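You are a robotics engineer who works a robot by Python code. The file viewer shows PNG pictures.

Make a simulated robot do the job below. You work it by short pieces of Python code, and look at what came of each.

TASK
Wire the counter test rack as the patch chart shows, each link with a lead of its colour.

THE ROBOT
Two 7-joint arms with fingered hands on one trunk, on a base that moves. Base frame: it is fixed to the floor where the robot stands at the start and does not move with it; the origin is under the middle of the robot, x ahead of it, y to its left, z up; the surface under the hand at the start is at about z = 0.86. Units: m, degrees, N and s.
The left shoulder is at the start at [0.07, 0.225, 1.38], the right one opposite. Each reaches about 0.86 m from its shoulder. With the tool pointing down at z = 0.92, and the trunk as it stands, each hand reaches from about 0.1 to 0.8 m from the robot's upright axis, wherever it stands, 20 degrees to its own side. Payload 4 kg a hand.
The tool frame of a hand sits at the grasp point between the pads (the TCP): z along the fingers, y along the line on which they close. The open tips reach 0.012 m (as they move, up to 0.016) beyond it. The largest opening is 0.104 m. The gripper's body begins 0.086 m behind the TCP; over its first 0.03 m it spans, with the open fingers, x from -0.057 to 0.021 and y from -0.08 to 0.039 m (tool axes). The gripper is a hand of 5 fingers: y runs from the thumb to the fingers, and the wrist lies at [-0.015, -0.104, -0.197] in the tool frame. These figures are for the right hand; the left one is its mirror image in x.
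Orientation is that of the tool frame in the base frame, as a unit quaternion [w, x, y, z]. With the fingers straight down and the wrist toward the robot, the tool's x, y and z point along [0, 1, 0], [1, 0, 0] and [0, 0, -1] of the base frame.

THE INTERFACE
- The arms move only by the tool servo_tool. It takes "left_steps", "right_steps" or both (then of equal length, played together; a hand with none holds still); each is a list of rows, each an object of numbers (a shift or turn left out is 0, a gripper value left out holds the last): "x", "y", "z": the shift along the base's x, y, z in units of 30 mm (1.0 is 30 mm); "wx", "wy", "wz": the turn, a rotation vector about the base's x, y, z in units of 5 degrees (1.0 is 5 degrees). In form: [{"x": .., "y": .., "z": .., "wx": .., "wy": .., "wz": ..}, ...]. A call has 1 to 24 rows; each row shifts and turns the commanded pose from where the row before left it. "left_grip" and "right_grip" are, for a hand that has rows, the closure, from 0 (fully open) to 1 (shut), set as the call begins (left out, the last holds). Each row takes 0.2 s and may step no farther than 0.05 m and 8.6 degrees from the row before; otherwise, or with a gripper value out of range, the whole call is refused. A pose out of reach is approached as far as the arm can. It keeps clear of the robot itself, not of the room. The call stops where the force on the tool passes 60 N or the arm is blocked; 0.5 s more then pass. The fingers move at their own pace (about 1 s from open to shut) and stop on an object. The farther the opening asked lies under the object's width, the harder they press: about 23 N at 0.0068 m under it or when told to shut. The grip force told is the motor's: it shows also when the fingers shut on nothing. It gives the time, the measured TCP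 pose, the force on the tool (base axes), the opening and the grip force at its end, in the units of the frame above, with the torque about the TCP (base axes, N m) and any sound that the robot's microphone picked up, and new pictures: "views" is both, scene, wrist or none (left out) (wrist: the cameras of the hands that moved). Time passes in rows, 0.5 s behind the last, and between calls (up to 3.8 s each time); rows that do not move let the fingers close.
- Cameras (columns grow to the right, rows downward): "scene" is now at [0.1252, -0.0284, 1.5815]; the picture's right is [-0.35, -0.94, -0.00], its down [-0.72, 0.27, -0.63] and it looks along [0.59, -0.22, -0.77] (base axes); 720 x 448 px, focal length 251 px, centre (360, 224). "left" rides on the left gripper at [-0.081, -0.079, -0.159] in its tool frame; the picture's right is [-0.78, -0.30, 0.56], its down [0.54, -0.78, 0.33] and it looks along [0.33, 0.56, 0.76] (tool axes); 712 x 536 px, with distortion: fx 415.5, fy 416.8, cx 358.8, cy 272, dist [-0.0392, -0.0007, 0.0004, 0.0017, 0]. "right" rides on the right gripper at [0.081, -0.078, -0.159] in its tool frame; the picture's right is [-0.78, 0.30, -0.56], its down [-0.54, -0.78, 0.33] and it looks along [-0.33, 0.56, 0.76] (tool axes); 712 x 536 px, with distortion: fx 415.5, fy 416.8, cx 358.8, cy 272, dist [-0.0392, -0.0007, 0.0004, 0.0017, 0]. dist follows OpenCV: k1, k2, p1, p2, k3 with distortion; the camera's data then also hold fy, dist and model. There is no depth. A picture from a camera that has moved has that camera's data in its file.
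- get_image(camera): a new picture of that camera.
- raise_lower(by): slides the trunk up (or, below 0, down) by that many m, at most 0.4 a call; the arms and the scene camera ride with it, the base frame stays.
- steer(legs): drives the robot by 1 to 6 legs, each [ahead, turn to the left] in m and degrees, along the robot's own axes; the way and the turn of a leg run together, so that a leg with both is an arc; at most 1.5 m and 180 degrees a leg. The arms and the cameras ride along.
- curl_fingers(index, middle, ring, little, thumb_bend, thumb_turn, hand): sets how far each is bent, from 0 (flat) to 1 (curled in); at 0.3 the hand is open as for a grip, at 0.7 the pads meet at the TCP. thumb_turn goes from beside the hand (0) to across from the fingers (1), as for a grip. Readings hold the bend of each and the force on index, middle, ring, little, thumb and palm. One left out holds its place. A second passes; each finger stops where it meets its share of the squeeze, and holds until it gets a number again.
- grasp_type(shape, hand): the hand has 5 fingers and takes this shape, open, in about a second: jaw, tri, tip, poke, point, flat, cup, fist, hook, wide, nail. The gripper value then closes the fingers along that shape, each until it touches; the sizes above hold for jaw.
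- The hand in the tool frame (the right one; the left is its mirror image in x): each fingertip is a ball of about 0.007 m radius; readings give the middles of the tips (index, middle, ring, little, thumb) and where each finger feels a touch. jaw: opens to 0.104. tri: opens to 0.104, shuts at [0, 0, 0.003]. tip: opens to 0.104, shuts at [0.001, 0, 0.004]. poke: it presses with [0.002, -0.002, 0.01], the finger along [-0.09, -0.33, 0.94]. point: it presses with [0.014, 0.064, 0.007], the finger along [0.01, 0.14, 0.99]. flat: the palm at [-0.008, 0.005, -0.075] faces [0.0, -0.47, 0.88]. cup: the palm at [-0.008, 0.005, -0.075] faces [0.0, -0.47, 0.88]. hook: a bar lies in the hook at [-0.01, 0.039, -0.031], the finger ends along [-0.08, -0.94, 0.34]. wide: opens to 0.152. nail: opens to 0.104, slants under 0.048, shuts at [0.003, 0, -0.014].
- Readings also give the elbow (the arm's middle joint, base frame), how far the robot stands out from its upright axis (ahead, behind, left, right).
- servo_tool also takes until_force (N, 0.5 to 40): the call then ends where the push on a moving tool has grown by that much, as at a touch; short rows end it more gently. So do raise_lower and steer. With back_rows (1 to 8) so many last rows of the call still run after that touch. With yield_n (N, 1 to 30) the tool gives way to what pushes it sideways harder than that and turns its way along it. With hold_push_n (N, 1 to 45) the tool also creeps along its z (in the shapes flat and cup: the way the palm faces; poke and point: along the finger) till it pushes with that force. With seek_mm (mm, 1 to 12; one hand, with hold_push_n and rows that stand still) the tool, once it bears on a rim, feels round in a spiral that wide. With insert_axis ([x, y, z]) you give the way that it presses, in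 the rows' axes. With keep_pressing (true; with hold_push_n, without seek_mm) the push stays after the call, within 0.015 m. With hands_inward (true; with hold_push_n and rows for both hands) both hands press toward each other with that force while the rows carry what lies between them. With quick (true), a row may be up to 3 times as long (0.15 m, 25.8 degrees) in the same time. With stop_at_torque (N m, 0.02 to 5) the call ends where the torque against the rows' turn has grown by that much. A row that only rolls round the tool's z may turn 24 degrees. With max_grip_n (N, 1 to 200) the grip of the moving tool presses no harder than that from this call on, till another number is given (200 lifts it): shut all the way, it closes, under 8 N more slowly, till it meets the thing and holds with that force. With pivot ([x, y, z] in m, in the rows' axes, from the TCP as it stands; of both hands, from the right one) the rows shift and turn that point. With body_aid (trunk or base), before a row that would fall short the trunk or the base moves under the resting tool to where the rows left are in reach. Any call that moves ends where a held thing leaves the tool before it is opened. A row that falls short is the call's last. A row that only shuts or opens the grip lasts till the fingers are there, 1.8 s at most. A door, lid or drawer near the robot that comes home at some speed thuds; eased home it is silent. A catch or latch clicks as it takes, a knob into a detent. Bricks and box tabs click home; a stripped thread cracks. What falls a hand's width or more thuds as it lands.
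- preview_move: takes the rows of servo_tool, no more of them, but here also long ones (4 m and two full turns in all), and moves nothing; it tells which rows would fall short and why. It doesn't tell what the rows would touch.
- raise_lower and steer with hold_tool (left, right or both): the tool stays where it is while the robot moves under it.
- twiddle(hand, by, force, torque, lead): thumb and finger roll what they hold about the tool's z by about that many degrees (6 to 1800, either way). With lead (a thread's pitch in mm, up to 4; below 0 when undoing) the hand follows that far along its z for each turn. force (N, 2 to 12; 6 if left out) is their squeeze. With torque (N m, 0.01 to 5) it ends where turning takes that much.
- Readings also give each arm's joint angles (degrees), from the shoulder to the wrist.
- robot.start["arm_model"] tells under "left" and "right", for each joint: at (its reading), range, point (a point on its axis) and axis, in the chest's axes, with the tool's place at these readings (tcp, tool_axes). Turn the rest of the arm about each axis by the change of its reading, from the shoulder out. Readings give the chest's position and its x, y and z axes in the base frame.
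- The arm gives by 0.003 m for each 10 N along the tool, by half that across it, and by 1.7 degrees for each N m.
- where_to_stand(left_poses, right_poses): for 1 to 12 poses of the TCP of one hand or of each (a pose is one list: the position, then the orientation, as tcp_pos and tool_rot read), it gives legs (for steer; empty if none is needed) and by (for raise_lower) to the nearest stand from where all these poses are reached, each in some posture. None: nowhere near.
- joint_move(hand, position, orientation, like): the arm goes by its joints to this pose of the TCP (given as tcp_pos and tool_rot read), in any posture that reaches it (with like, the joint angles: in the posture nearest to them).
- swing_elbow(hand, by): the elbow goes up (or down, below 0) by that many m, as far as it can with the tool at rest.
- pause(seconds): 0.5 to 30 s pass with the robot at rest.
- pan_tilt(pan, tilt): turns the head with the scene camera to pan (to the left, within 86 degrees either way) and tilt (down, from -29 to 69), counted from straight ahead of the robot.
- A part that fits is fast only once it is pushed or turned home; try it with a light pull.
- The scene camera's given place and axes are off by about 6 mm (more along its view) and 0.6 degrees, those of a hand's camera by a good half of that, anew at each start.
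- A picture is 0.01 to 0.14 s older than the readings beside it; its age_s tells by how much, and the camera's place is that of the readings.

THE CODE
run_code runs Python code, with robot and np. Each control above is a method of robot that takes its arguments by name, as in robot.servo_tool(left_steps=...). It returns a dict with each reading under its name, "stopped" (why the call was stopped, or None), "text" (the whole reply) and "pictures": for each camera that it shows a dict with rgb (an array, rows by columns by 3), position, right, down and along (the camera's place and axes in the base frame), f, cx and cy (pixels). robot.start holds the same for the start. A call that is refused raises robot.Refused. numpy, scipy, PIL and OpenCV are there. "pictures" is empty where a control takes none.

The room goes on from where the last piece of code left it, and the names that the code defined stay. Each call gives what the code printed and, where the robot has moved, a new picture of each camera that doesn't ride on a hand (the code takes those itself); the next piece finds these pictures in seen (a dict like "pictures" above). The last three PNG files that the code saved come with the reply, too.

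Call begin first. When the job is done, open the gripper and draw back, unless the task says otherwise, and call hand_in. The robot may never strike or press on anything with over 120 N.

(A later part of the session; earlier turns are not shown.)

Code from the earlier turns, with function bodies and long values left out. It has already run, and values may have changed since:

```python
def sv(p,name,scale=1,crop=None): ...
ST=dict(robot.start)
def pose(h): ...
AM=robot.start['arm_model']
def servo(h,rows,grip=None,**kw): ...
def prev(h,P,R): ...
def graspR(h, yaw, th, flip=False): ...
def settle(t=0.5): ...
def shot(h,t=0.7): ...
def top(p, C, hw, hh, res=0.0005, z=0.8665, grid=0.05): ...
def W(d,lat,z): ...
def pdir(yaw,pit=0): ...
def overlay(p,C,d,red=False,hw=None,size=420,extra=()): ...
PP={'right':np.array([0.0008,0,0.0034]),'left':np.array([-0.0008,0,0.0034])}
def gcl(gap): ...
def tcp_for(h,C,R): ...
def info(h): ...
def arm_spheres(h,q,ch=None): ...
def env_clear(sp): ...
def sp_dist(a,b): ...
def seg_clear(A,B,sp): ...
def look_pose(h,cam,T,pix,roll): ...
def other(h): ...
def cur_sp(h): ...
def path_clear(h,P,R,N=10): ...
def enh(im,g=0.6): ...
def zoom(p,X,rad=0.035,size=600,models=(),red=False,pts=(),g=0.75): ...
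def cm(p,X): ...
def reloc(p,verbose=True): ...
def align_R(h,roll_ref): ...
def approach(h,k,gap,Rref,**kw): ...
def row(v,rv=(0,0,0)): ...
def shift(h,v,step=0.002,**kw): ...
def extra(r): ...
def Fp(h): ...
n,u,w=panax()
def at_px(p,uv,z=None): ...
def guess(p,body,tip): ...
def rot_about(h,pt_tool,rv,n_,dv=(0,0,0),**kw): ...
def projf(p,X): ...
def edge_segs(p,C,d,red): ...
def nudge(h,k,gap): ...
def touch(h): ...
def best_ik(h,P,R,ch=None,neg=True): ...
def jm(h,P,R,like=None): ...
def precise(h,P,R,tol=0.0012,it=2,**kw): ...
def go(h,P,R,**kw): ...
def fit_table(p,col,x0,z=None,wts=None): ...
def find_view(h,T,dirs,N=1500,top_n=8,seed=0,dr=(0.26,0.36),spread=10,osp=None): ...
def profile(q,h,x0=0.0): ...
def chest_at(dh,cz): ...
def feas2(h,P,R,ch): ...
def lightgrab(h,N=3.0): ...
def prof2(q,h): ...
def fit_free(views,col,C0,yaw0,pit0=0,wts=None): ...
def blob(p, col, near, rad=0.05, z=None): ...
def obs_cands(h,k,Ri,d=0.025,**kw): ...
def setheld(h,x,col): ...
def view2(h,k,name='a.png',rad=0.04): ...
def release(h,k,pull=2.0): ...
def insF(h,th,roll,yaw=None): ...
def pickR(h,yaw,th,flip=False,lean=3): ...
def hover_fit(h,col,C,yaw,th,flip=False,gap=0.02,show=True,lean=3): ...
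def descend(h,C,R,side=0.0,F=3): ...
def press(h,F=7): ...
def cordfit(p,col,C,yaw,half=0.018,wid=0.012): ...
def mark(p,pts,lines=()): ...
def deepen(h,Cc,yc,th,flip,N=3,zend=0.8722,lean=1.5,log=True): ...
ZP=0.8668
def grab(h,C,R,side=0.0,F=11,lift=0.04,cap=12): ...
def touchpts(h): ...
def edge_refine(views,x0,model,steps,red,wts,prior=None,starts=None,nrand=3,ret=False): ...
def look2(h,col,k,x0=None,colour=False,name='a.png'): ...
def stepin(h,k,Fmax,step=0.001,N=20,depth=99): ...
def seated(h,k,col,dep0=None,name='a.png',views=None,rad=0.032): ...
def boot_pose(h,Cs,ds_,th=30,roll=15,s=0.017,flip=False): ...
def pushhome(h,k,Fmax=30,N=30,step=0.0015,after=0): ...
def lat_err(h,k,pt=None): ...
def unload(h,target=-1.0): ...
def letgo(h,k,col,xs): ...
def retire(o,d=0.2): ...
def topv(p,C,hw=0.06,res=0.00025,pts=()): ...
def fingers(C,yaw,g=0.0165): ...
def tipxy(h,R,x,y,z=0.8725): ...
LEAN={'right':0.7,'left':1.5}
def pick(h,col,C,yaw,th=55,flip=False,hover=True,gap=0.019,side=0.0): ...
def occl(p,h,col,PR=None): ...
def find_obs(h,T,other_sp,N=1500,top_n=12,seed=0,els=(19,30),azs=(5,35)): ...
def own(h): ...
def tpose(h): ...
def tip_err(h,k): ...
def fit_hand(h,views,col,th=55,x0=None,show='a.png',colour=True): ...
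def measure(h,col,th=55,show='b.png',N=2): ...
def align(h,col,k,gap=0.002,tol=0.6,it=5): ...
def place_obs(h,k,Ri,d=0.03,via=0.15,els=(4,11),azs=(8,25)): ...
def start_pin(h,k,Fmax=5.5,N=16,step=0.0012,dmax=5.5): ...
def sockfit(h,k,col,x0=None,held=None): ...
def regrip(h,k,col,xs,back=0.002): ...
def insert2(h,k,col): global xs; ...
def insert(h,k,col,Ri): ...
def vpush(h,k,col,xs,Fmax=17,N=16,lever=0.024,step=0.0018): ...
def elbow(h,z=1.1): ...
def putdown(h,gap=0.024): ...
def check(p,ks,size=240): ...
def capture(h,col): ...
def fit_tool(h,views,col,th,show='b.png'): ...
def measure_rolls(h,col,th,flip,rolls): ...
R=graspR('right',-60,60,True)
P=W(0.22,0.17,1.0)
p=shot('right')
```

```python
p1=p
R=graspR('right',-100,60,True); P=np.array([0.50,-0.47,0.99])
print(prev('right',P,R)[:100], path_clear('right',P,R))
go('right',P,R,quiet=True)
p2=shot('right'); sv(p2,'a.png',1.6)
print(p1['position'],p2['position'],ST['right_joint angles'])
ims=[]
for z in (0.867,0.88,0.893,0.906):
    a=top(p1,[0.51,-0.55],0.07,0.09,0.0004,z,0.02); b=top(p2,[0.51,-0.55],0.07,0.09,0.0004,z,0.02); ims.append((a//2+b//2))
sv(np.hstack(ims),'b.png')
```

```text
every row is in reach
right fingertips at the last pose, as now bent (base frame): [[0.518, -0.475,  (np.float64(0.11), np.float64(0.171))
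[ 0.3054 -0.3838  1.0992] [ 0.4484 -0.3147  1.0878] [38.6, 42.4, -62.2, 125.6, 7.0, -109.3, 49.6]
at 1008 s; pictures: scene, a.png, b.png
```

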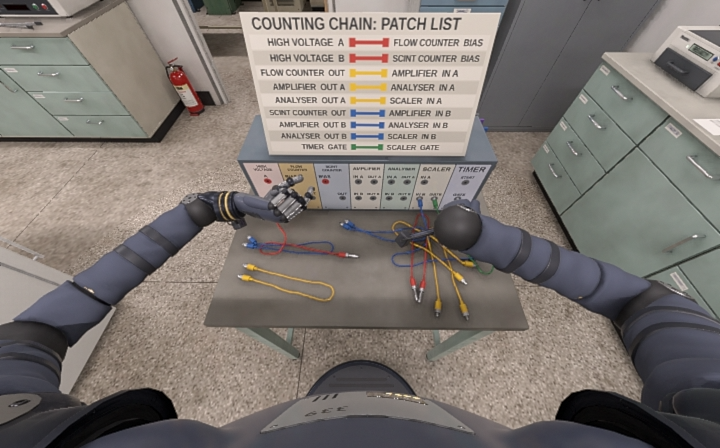

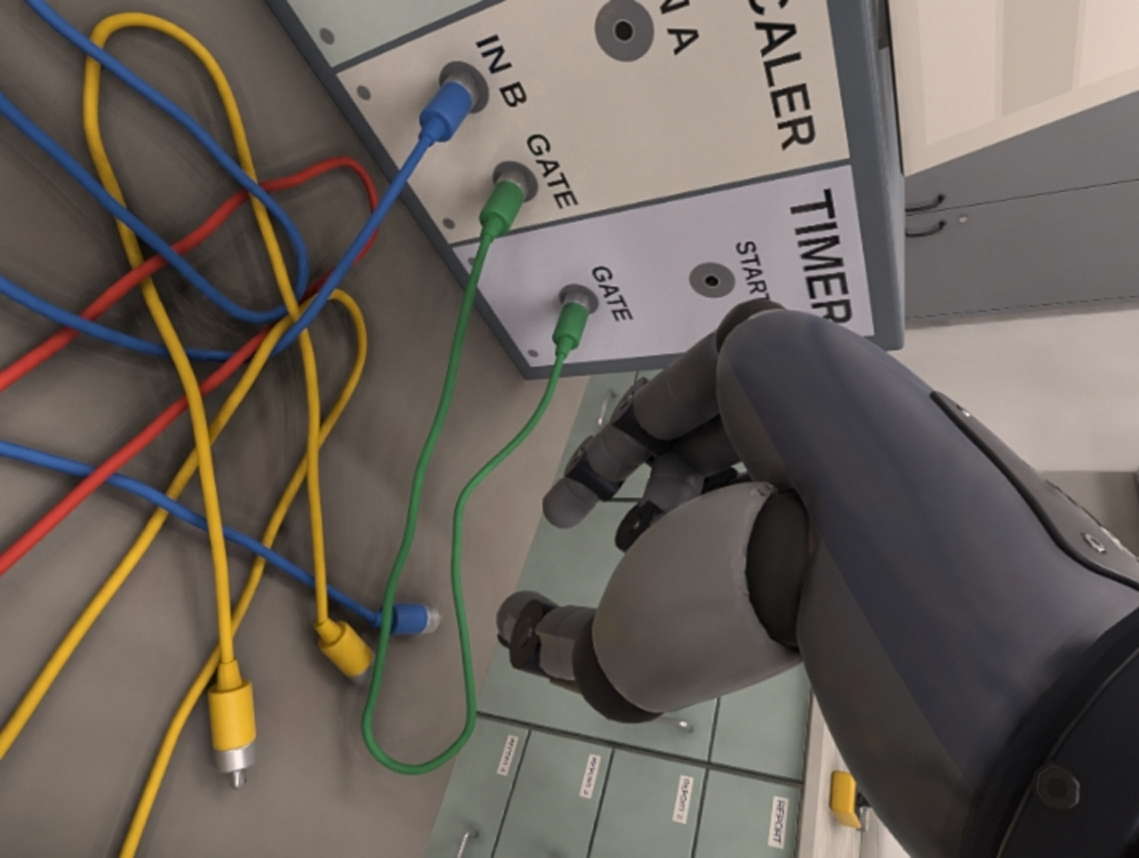

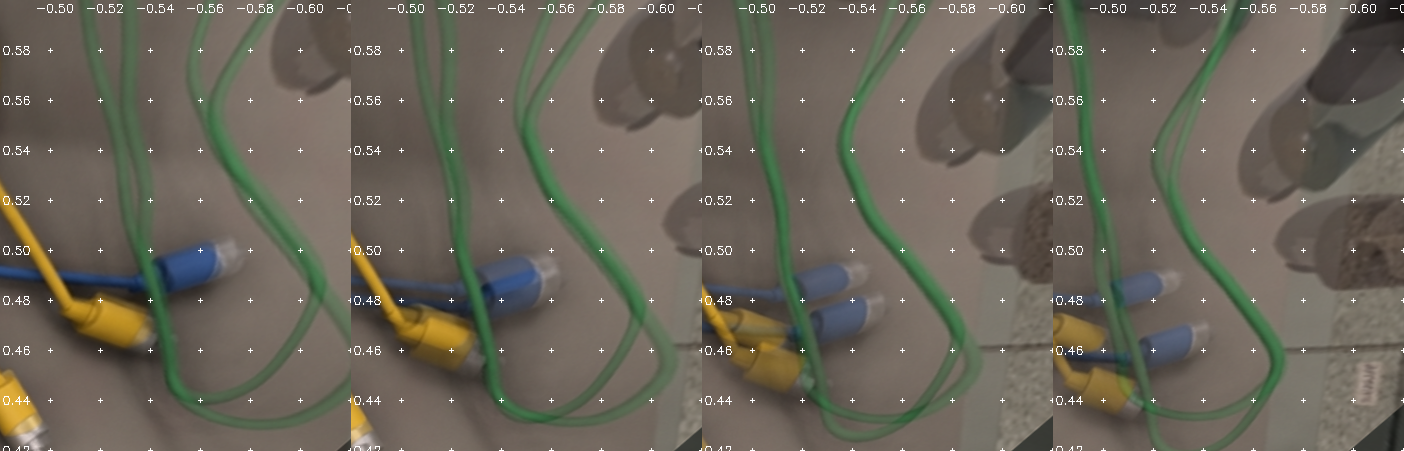

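```python
h='right'
C,yaw,_=fit_table([p1,p2],'y',[0.472,-0.524,-108]); print(C,yaw)
Cb,yb,_=fit_table([p1,p2],'b',[0.494,-0.555,-73]); print(Cb,yb)
sv(np.hstack([overlay(q,C,pdir(yaw),size=300) for q in (p1,p2)]+[overlay(q,Cb,pdir(yb),size=300) for q in (p1,p2)]),'a.png')
R=pickR(h,yaw,60,True,0.5); print(prev(h,tcp_for(h,C,R)+[0,0,0.006],R)[:100], AM[h]['range'])
```

```text
[ 0.4717 -0.5238  0.8668] -108.74183143577454
[ 0.4914 -0.5509  0.8668] -74.2226272335687
every row is in reach
right fingertips at the last pose, as now bent (base frame): [[0.489, -0.53, 0 [[-66.0, 170.0], [-23.0, 147.0], [-147.0, 147.0], [2.0, 144.0], [-164.0, 164.0], [-115.0, 115.0], [-172.0, 172.0]]
at 1008 s; pictures: scene, a.png
```

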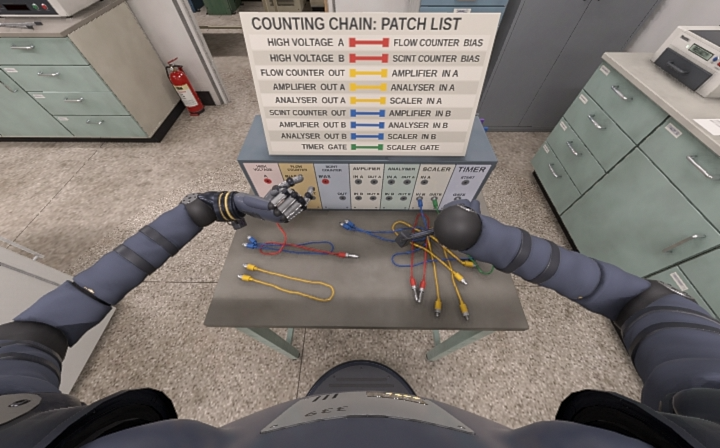

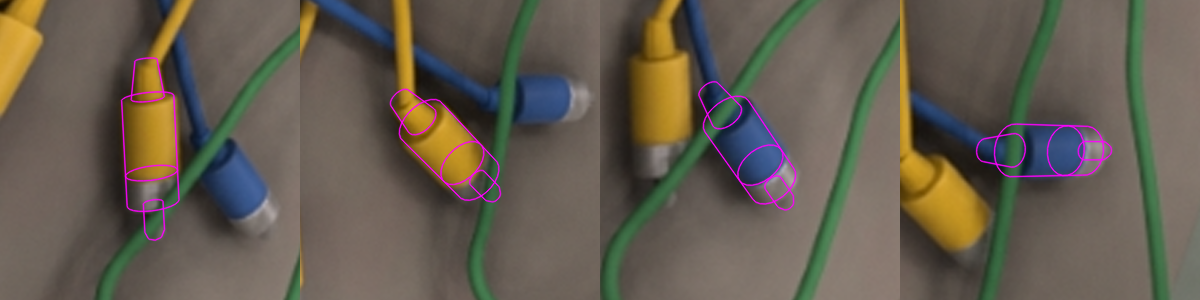

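```python
d=pdir(yaw); P=tcp_for(h,C-0.003*d,R)
go(h,P-0.015*d+[0,0,0.04],R,grip=gcl(0.017),max_grip_n=200,quiet=True)
precise(h,P-0.012*d+[0,0,0.012],R)
shift(h,0.012*d+[0,0,-0.002],0.003,until_force=3)
shift(h,[0,0,-0.008],0.0015,until_force=3); settle(); print(pose(h)[0]-P,ST[h+'_mean force'],touch(h))
p=shot(h); sv(zoom(p,C,rad=0.05,size=600)[0],'a.png')
```

```text
STOP: stopped in row 6 (right hand): the force on the tool changed by as much as was asked; the commanded pose now lies on the row's line, as far along as the tool got
[-0.001   0.0002  0.0048] [-0.71, -0.08, 0.99] None
at 1015 s; pictures: scene, a.png
```

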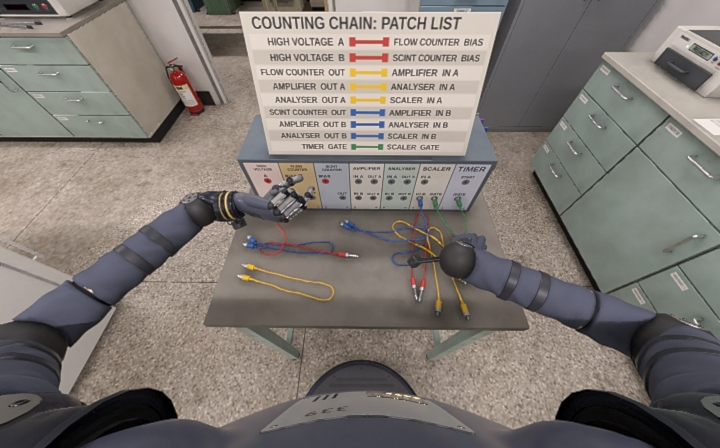

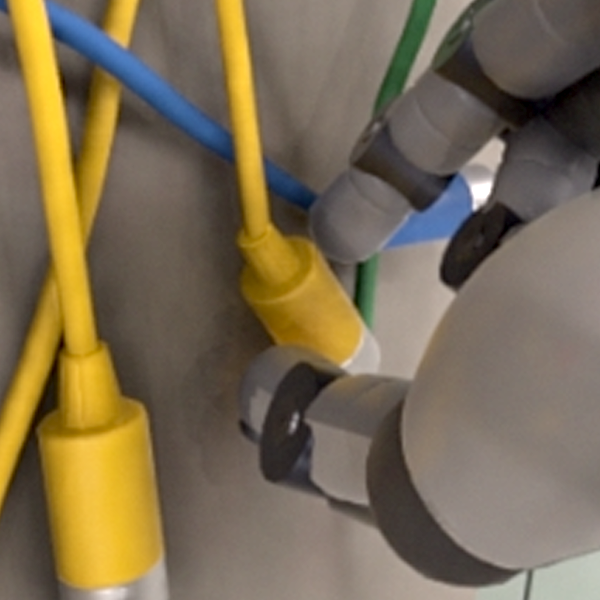

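```python
shift(h,[0,0,0.001],0.002)
shift(h,-R[:,1]*0.010,0.002,until_force=4); shift(h,-R[:,1]*0.014+[0,0,-0.002],0.002,until_force=4)
p=shot(h); print(pose(h)[0],ST[h+'_mean force'],touch(h)); sv(zoom(p,C-R[:,1]*0.02,rad=0.06,size=700)[0],'a.png')
```

```text
[ 0.4494 -0.5132  0.8744] [0.5, -0.09, 0.0]  [[0.0039, 0.0106, 0.0042], -, -, -, [-0.0015, -0.0101, 0.0062]]
at 1020 s; pictures: scene, a.png
```

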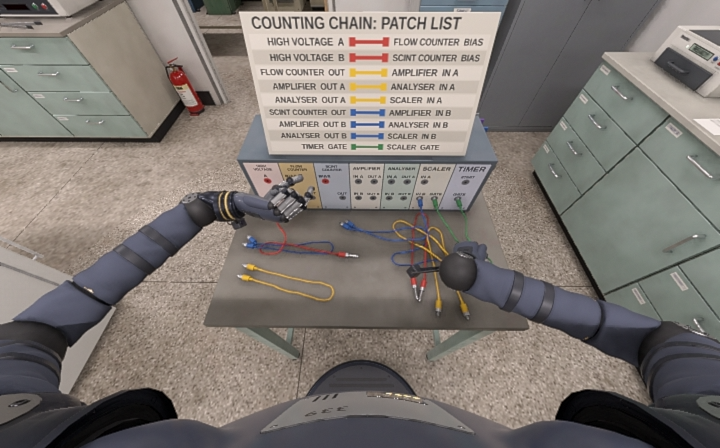

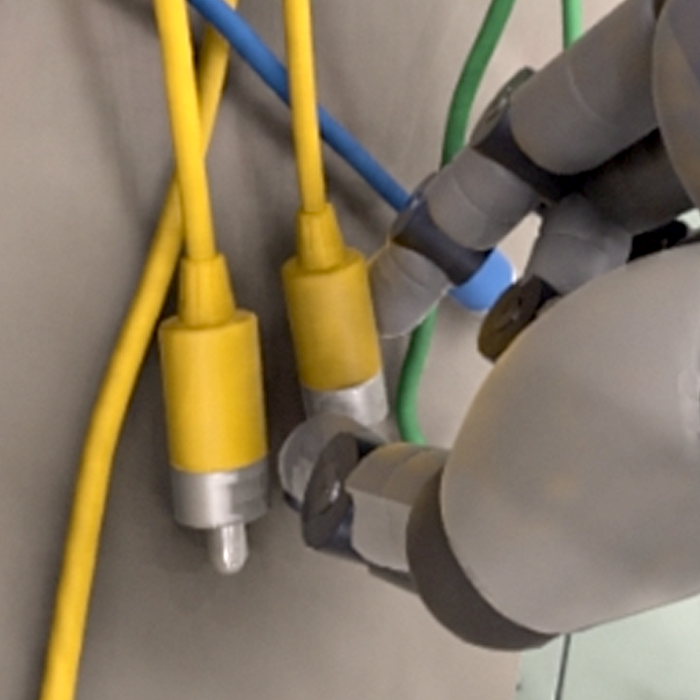

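```python
servo(h,[{}]*3,grip=gcl(0.021)); shift(h,-R[:,2]*0.05,0.008); shift(h,[0,0,0.05],0.02)
p1=shot(h)
R=graspR(h,35,75,True); P=np.array([0.44,-0.50,0.95])
print(prev(h,P,R)[:100],path_clear(h,P,R)); print(best_ik(h,P,R),best_ik(h,P,graspR(h,35,75)))
sv(top(p1,[0.47,-0.51],0.10,0.08,0.00025,ZP,0.02),'a.png')
```

```text
every row is in reach
right fingertips at the last pose, as now bent (base frame): [[0.43, -0.487, 0 (np.float64(0.071), np.float64(0.187))
(np.float64(34.234419790418514), array([  33.3652,   64.0235,  -47.948 ,  101.1992,  106.3837,  -80.7656, -113.1478])) (np.float64(7.65700014192754), array([-10.7639,  34.8167, -14.1746, 136.343 ,  -2.9551, -91.825 ,  81.7677]))
at 1024 s; pictures: scene, a.png
```

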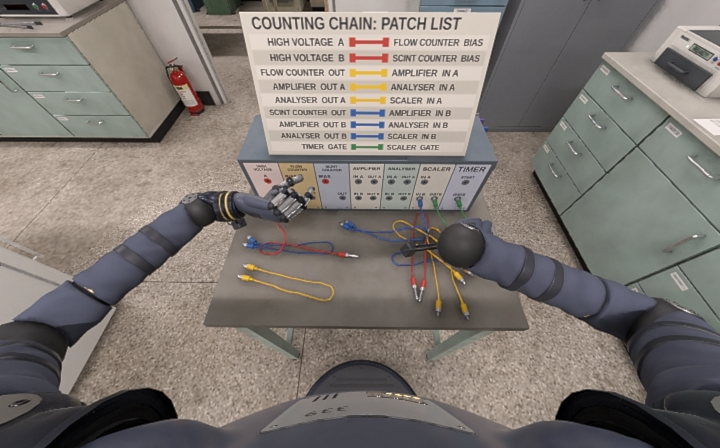

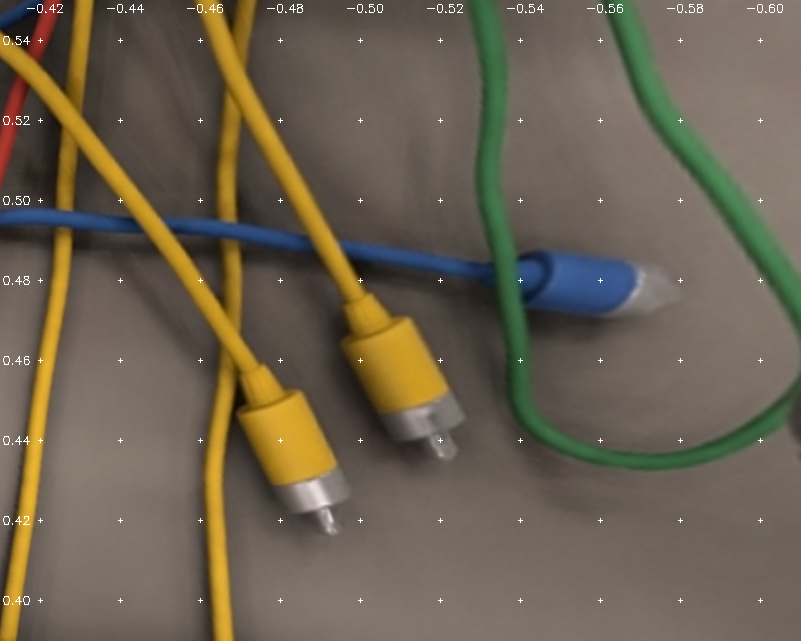

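```python
C,yaw,_=fit_table(p1,'y',[0.459,-0.509,-152]); print(C,yaw)
R=pickR(h,yaw+180,75,False,0.5); P=tcp_for(h,C,R)+[0,0,0.07]
print(prev(h,P,R)[:300],path_clear(h,P,R),best_ik(h,P-[0,0,0.065],R),ST['right_joint angles'])
R2=pickR(h,yaw+360,60,False,0.5); print(best_ik(h,P-[0,0,0.065],R2))
R3=pickR(h,yaw,60,True,0.5); print(best_ik(h,P-[0,0,0.065],R3),prev(h,P-[0,0,0.065],R3)[:300])
```

```text
[ 0.4593 -0.5082  0.8668] -149.71263220418442
every row is in reach
right fingertips at the last pose, as now bent (base frame): [[0.467, -0.526, 0.937], [0.437, -0.518, 0.983], [0.42, -0.524, 0.987], [0.409, -0.529, 0.991], [0.449, -0.495, 0.938]] (np.float64(0.061), np.float64(0.187)) (np.float64(21.481895049514648), array([ -9.9553,  33.6381, -19.9925, 122.5181,  -8.295 , -82.1475,  90.3661])) [32.5, 44.0, -61.2, 127.6, 4.6, -114.6, 56.7]
(np.float64(7.398598313164499), array([  50.9227,   34.4297,  -68.1047,   59.7489,   93.5204, -107.6014,  -93.8281]))
(np.float64(3.000000000000014), array([  58.6637,   37.7254,  -96.2636,   99.2787,   40.5853, -112.    ,  110.0467])) every row is in reach
right fingertips at the last pose, as now bent (base frame): [[0.465, -0.527, 0.872], [0.469, -0.499, 0.92], [0.459, -0.502, 0.935], [0.453, -0.504, 0.946], [0.447, -0.496, 0.872]]
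at 1024 s; pictures: scene
```

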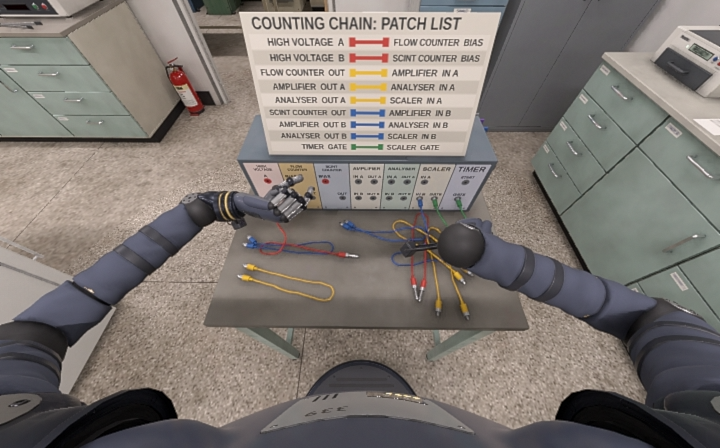

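```python
def pick_rev(h,col,C,yaw,th=80,flip=False,gap=0.018,side=0.0,lift=0.03):
    R=pickR(h,yaw+180,th,flip,LEAN[h]); P=tcp_for(h,C,R)
    print('clear',path_clear(h,P+[0,0,0.055],R))
    go(h,P+[0,0,0.055]+(0 if flip else 0.03)*pdir(yaw),R,grip=gcl(gap),max_grip_n=200,quiet=True); p=shot(h)
    C,yaw,_=fit_table(p,col,[C[0],C[1],yaw]); print('plug',C,yaw); im=overlay(p,C,pdir(yaw),red=col=='r',size=400)
    R=pickR(h,yaw+180,th,flip,LEAN[h]); ok=grab(h,C,R,side,lift=lift); p=shot(h); P_,R_=pose(h)
    sv(np.hstack([im,overlay(p,P_+R_@PP[h],pdir(yaw),red=col=='r',size=400)]),'a.png')
    if not ok or touchpts(h) is None: raise RuntimeError('not picked')
    return yaw
yaw=pick_rev(h,'y',C,yaw,78,gap=0.017)
```

```text
clear (np.float64(0.046), np.float64(0.187))
plug [ 0.4579 -0.5088  0.8668] -150.28054415109992
STOP: stopped in row 6 (right hand): the force on the tool changed by as much as was asked; the commanded pose now lies on the row's line, as far along as the tool got
down: off [-2.6 -0.5  1.7] [-0.12, -0.03, 0.31] None
press [-0.96, -0.71, 10.02] [ 0.453  -0.5102  0.8721]  [[-0.0052, 0.0155, 0.0114], -, -, -, [-0.0051, -0.019, 0.0106]]
closed 0.0067 4.8  [[-0.0005, 0.0061, 0.0055], -, -, -, [-0.0039, -0.0128, 0.0091]]
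right P [ 0.4533 -0.5103  0.896 ] gap 0.0061 grip 5.0 F [-0.11, 0.07, -0.47] T [0.01, 0.01, -0.03] ff [6.5, 0.1, 0.0, 0.0, 6.4, 0.0] tips [0.0009, 0.011, 0.0038] [-0.0002, -0.0131, 0.0032] ['right_touch: [[0.0009, 0.006, 0.0054], -, -, -, [-0.0007, -0.0071, 0.0048]]']
at 1043 s; pictures: scene, a.png
```

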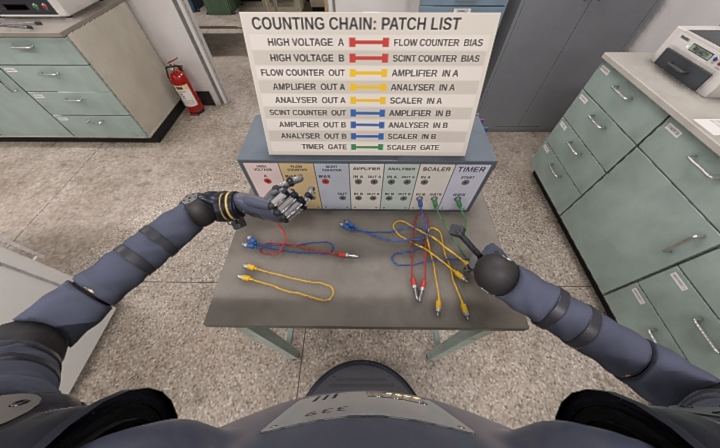

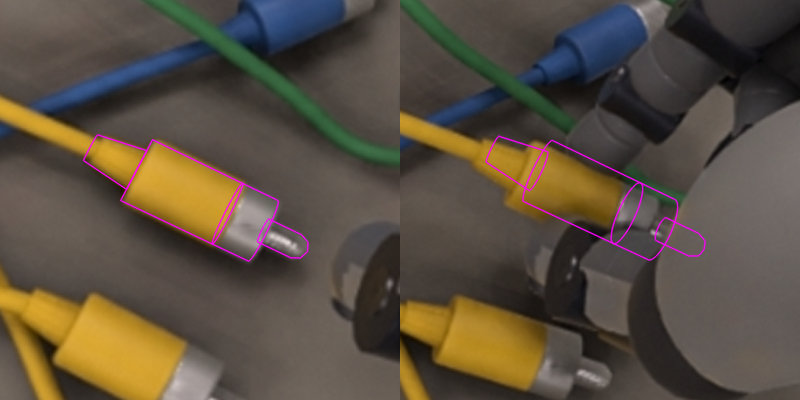

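```python
P,R=pose(h); go(h,[0.405,-0.528,0.89],R,ds=0.008,quiet=True); print(ST[h+'_force'],touch(h))
putdown(h,0.022); shift(h,[0,0,0.05],0.01)
R=graspR(h,30,78); go(h,[0.50,-0.45,1.0],R,quiet=True)
p1=shot(h); sv(p1,'a.png',1.6); sv(top(p1,[0.55,-0.41],0.13,0.12,0.00025,0.865,0.05),'b.png')
```

```text
[0.4, 1.2, -0.1]  [[0.001, 0.0062, 0.0052], -, -, -, [-0.0003, -0.0084, 0.0054]]
at 1052 s; pictures: scene, a.png, b.png
```

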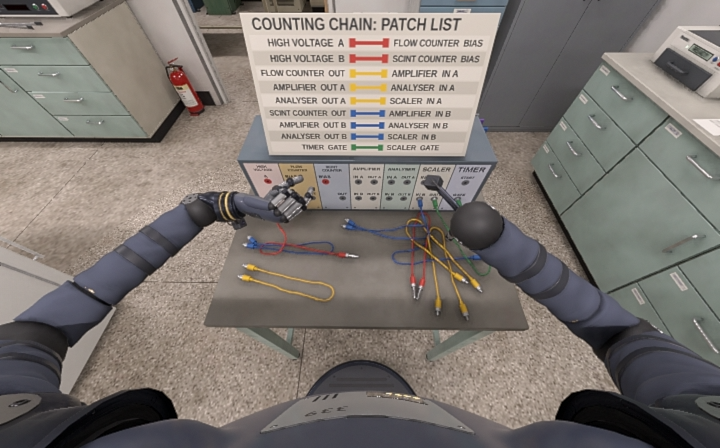

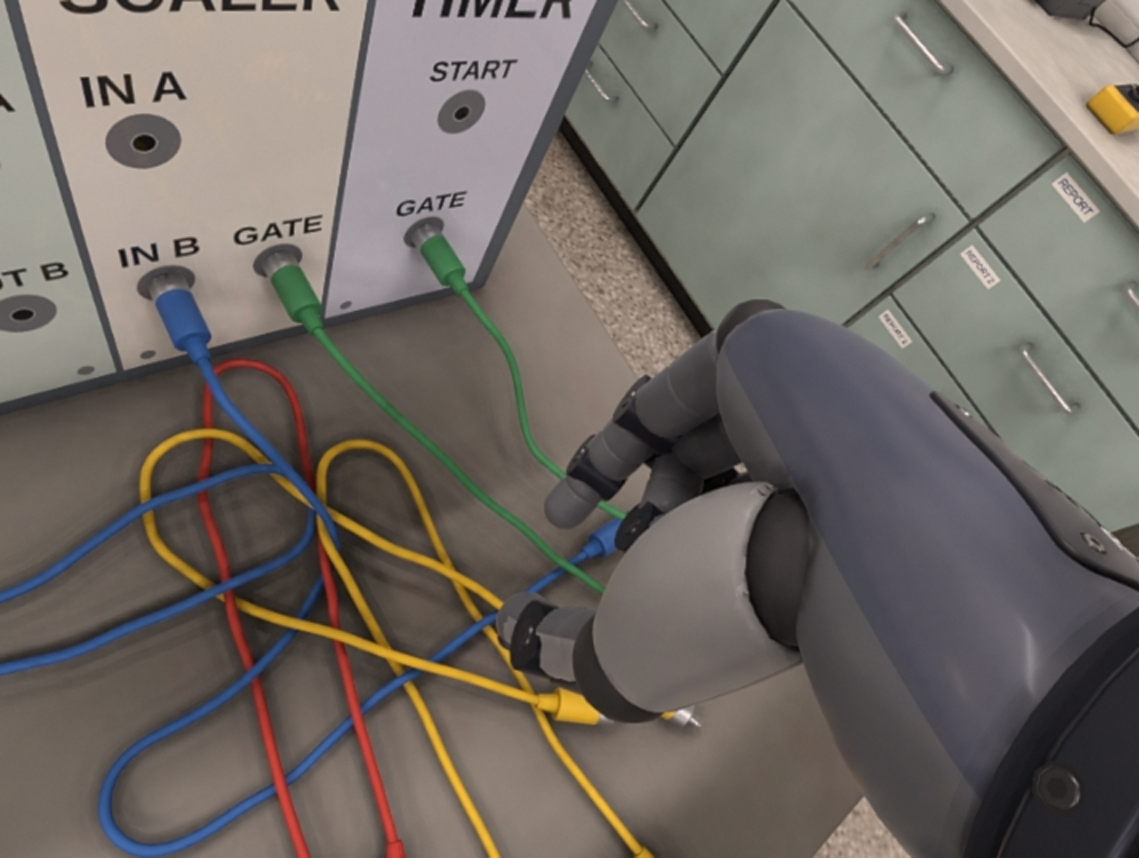

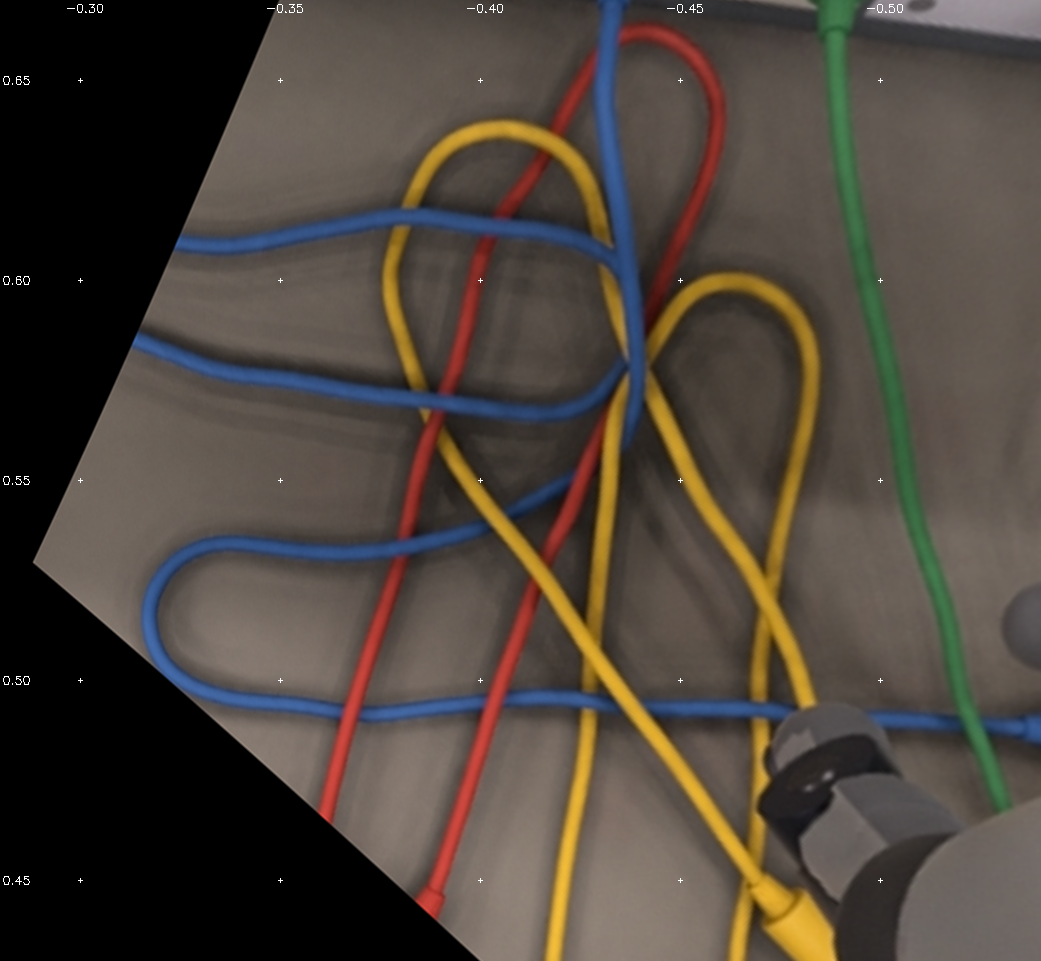

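```python
def fpush(h,a,b,R,z=0.8725,F=4,step=0.004):
    shift(h,np.r_[np.array(b)-np.array(a),0],step,until_force=F)
R=graspR(h,20,85); P=tipxy(h,R,0.514,-0.338)
go(h,P+[0,0,0.04],R,grip=1.0,max_grip_n=5,quiet=True)
precise(h,P+[0,0,0.012],R); p=shot(h); print(ST[h+'_fingertips'][0],ST[h+'_fingertips'][4],pose(h)[0])
sv(p,'a.png',1.3)
```

```text
[0.0019, 0.0059, 0.0055] [0.0005, -0.0052, 0.0028] [ 0.5144 -0.3414  0.8881]
at 1057 s; pictures: scene, a.png
```

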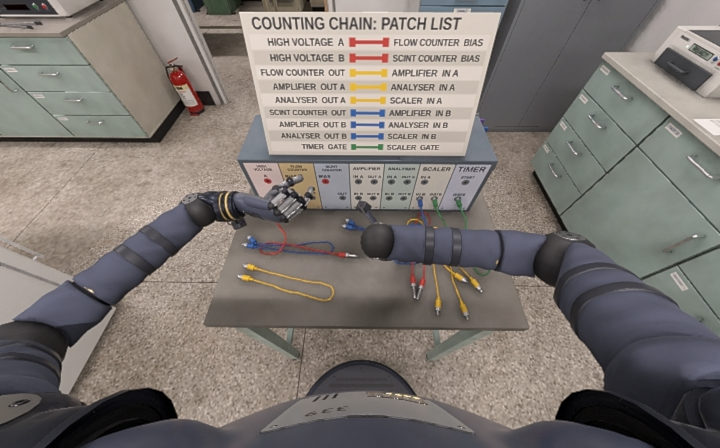

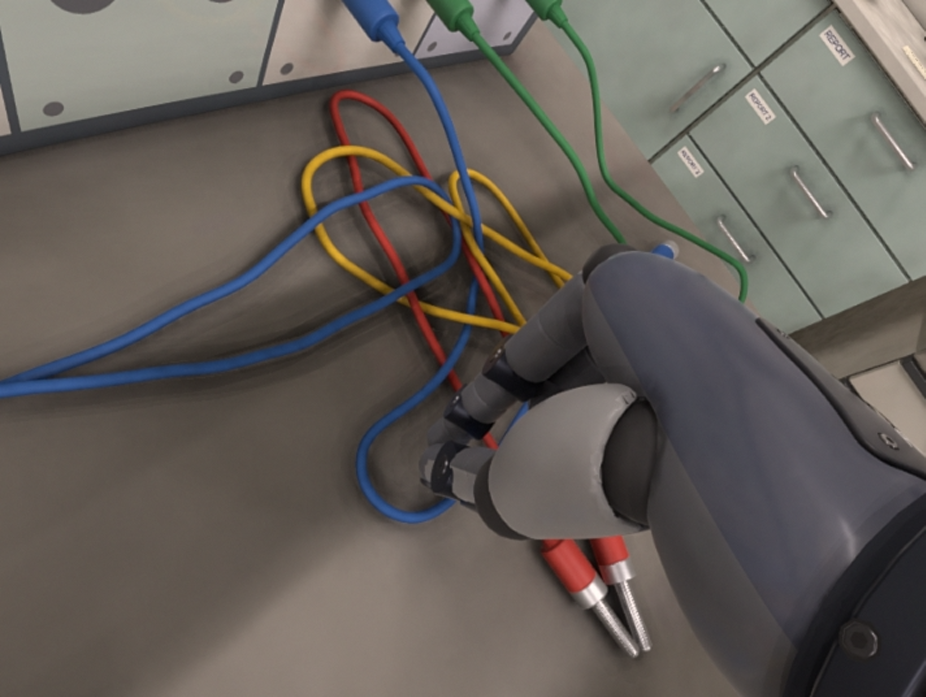

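```python
go('right',[0.50,-0.42,1.0],R,quiet=True)
Robs=graspR('right',-60,60,True); go('right',W(0.22,0.20,1.02),Robs,quiet=True)
h='left'
for yw in (-120,-140,-160):
    R=graspR(h,yw,80); P=tipxy(h,R,0.514,-0.338); print(yw,best_ik(h,P,R),path_clear(h,P+[0,0,0.08],R),prev(h,P+[0,0,0.08],R)[:80])
print(pose(h),ST['left_joint angles'])
```

```text
Traceback (most recent call last):
  File "code130", line 2, in <module>
    Robs=graspR('right',-60,60,True); go('right',W(0.22,0.20,1.02),Robs,quiet=True)
                                      ~~^^^^^^^^^^^^^^^^^^^^^^^^^^^^^^^^^^^^^^^^^^^
  File "code45", line 3, in go
    if 'every row is in reach' not in t: raise RuntimeError('NOT IN REACH '+t.split('\n')[0])
                                         ^^^^^^^^^^^^^^^^^^^^^^^^^^^^^^^^^^^^^^^^^^^^^^^^^^^^
RuntimeError: NOT IN REACH right hand would fall short: row 7, 8 (row 7: joint 4 at its end (1 is at the shoulder); short by 0.004 m and 3.0 degrees; the last pose is in reach with the trunk moved by 0.05 m; with body_aid the robot looks for a place from which the rows are in reach)
at 1059 s; pictures: scene
```

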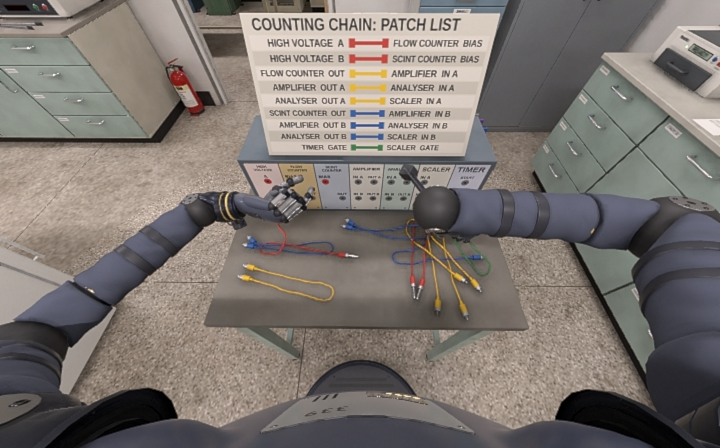

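```python
Robs=graspR('right',-20,70,True); go('right',W(0.17,0.21,1.03),Robs,quiet=True); print(ST['right_joint angles'])
h='left'
for yw in (-120,-140,-160):
    R=graspR(h,yw,80); P=tipxy(h,R,0.514,-0.338); print(yw,best_ik(h,P,R),path_clear(h,P+[0,0,0.08],R),prev(h,P+[0,0,0.08],R)[:80])
print(pose(h),ST['left_joint angles']); p=shot('right'); sv(p,'a.png',1.3)
```

```text
[101.0, 81.3, -120.8, 119.6, 98.4, -32.6, -56.1]
-120 (np.float64(35.005372710074184), array([ 39.808 ,  12.0054, -76.5359,  94.0573,  15.6719, -63.7115,  60.7724])) (np.float64(0.077), np.float64(0.107)) every row is in reach
left fingertips at the last pose, as now bent (base frame)
-140 (np.float64(37.553441950282995), array([ 44.4911,  14.5534, -77.8334,  90.5926,  34.0089, -52.4115,  36.4602])) (np.float64(0.077), np.float64(0.113)) every row is in reach
left fingertips at the last pose, as now bent (base frame)
-160 (np.float64(34.75522557241864), array([ 41.3492,  11.7552, -68.0089,  83.5083,  52.8091, -54.4619,  -1.2622])) (np.float64(0.077), np.float64(0.105)) every row is in reach
left fingertips at the last pose, as now bent (base frame)
(array([ 0.6012, -0.1124,  1.1012]), array([[-0.2444, -0.7916,  0.5601],
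       [ 0.0916, -0.5939, -0.7993],
       [ 0.9653, -0.144 ,  0.2176]])) [24.2, 51.3, -39.5, 95.6, -26.8, 56.9, -23.1]
at 1065 s; pictures: scene, a.png
```

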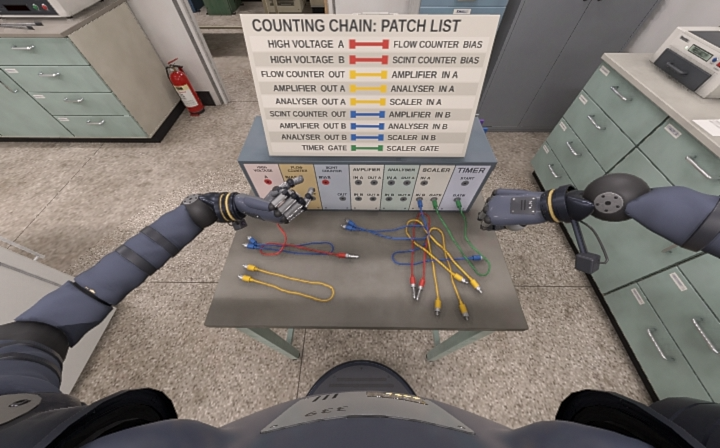

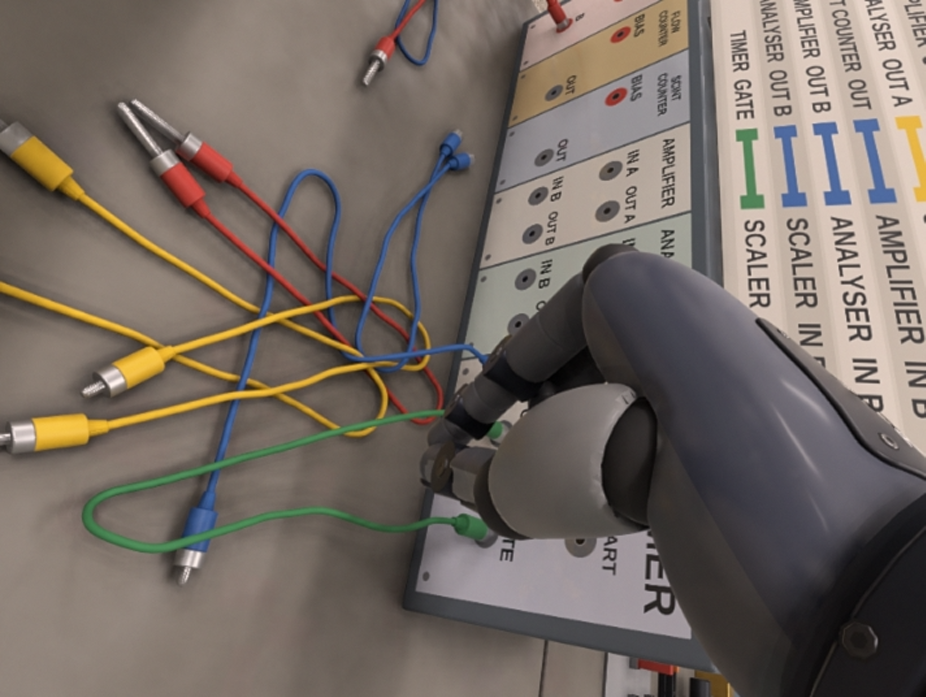

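```python
R=graspR(h,-150,80); P=tipxy(h,R,0.514,-0.336,0.8675)
P0,R0_=pose(h); go(h,P0-0.10*n,R0_,quiet=True)
go(h,P+[-0.02,0.06,0.12],R,grip=1.0,max_grip_n=5,quiet=True); print(ST['left_joint angles'])
precise(h,P+[0,0,0.018],R); r=shift(h,[0,0,-0.022],0.002,until_force=2); settle(); print(pose(h)[0],ST[h+'_mean force'])
def look(name='a.png',o='right',C=(0.51,-0.40),hw=0.2,hh=0.15,res=0.0004):
    p=shot(o,0.5); sv(top(p,C,hw,hh,res,0.865,0.05),name); return p
shift(h,[-0.008,0.05,0.0],0.004,until_force=5); settle(); print(pose(h)[0],ST[h+'_mean force'])
p=look()
```

```text
[62.9, 29.1, -82.8, 111.6, 55.1, -55.8, 34.1]
STOP: stopped in row 10 (left hand): the force on the tool changed by as much as was asked; the commanded pose now lies on the row's line, as far along as the tool got
[ 0.5153 -0.3368  0.8729] [-0.1, 0.12, 0.29]
[ 0.507  -0.288   0.8733] [0.27, -0.44, -0.49]
at 1081 s; pictures: scene, a.png
```

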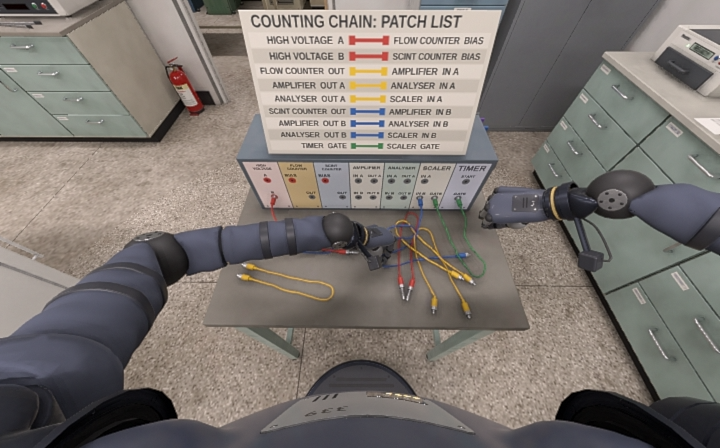

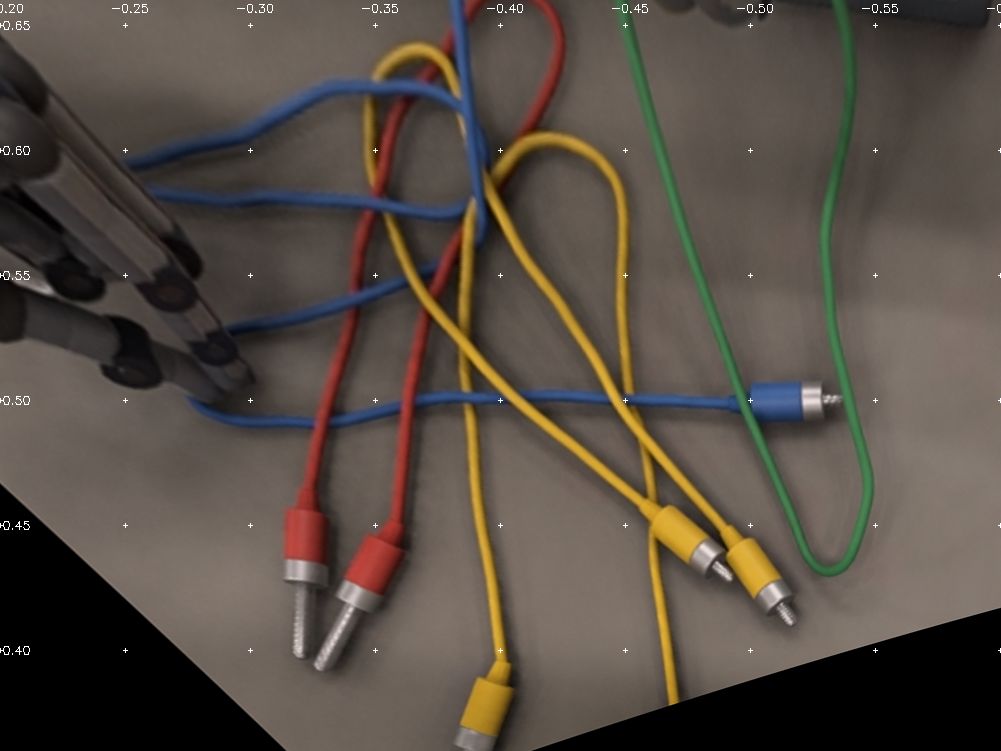

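```python
shift(h,[-0.002,0.035,-0.0005],0.004,until_force=5); settle(); print(pose(h)[0],ST[h+'_mean force'])
p=look()
```

```text
[ 0.5054 -0.2518  0.8722] [0.38, -0.65, 0.18]
at 1085 s; pictures: scene, a.png
```

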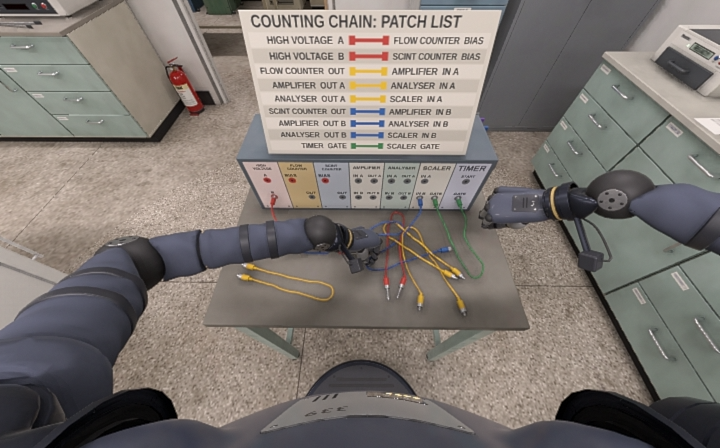

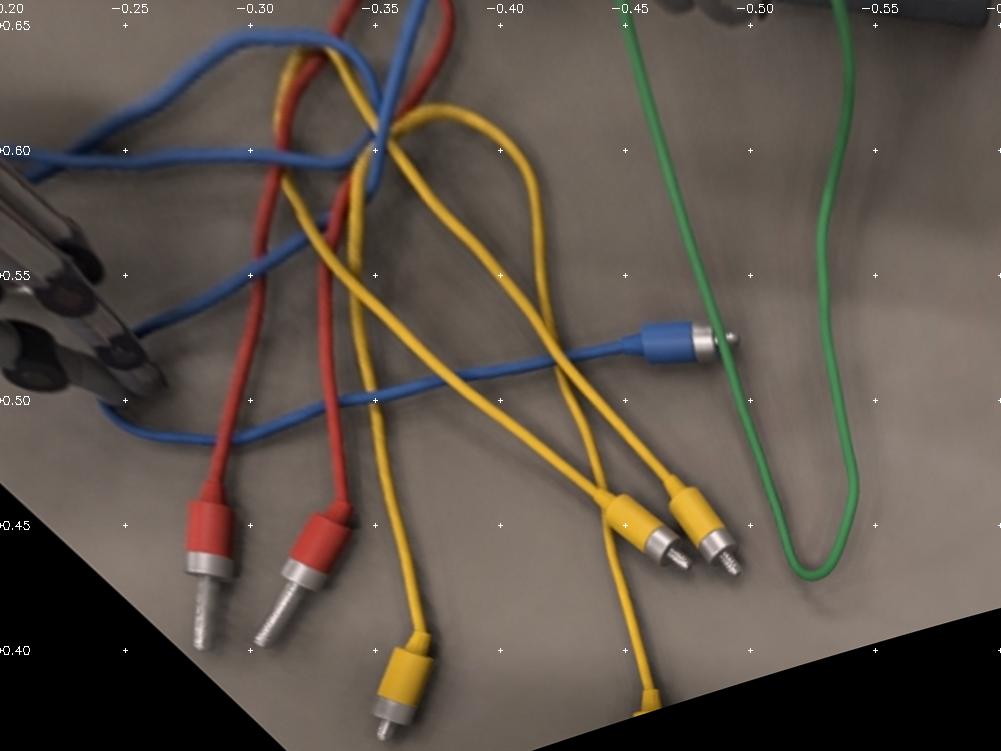

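```python
shift(h,[0,-0.012,0.001],0.004); shift(h,[0,0,0.05],0.01); P,R=pose(h); go(h,P+[-0.02,0.16,0.12],R,quiet=True)
go('right',W(0.17,0.12,1.04),graspR('right',-20,70,True),quiet=True)
p=look(C=(0.52,-0.32),hw=0.25,hh=0.18,res=0.00045); sv(p,'b.png',1.5)
```

```text
at 1094 s; pictures: scene, a.png, b.png
```

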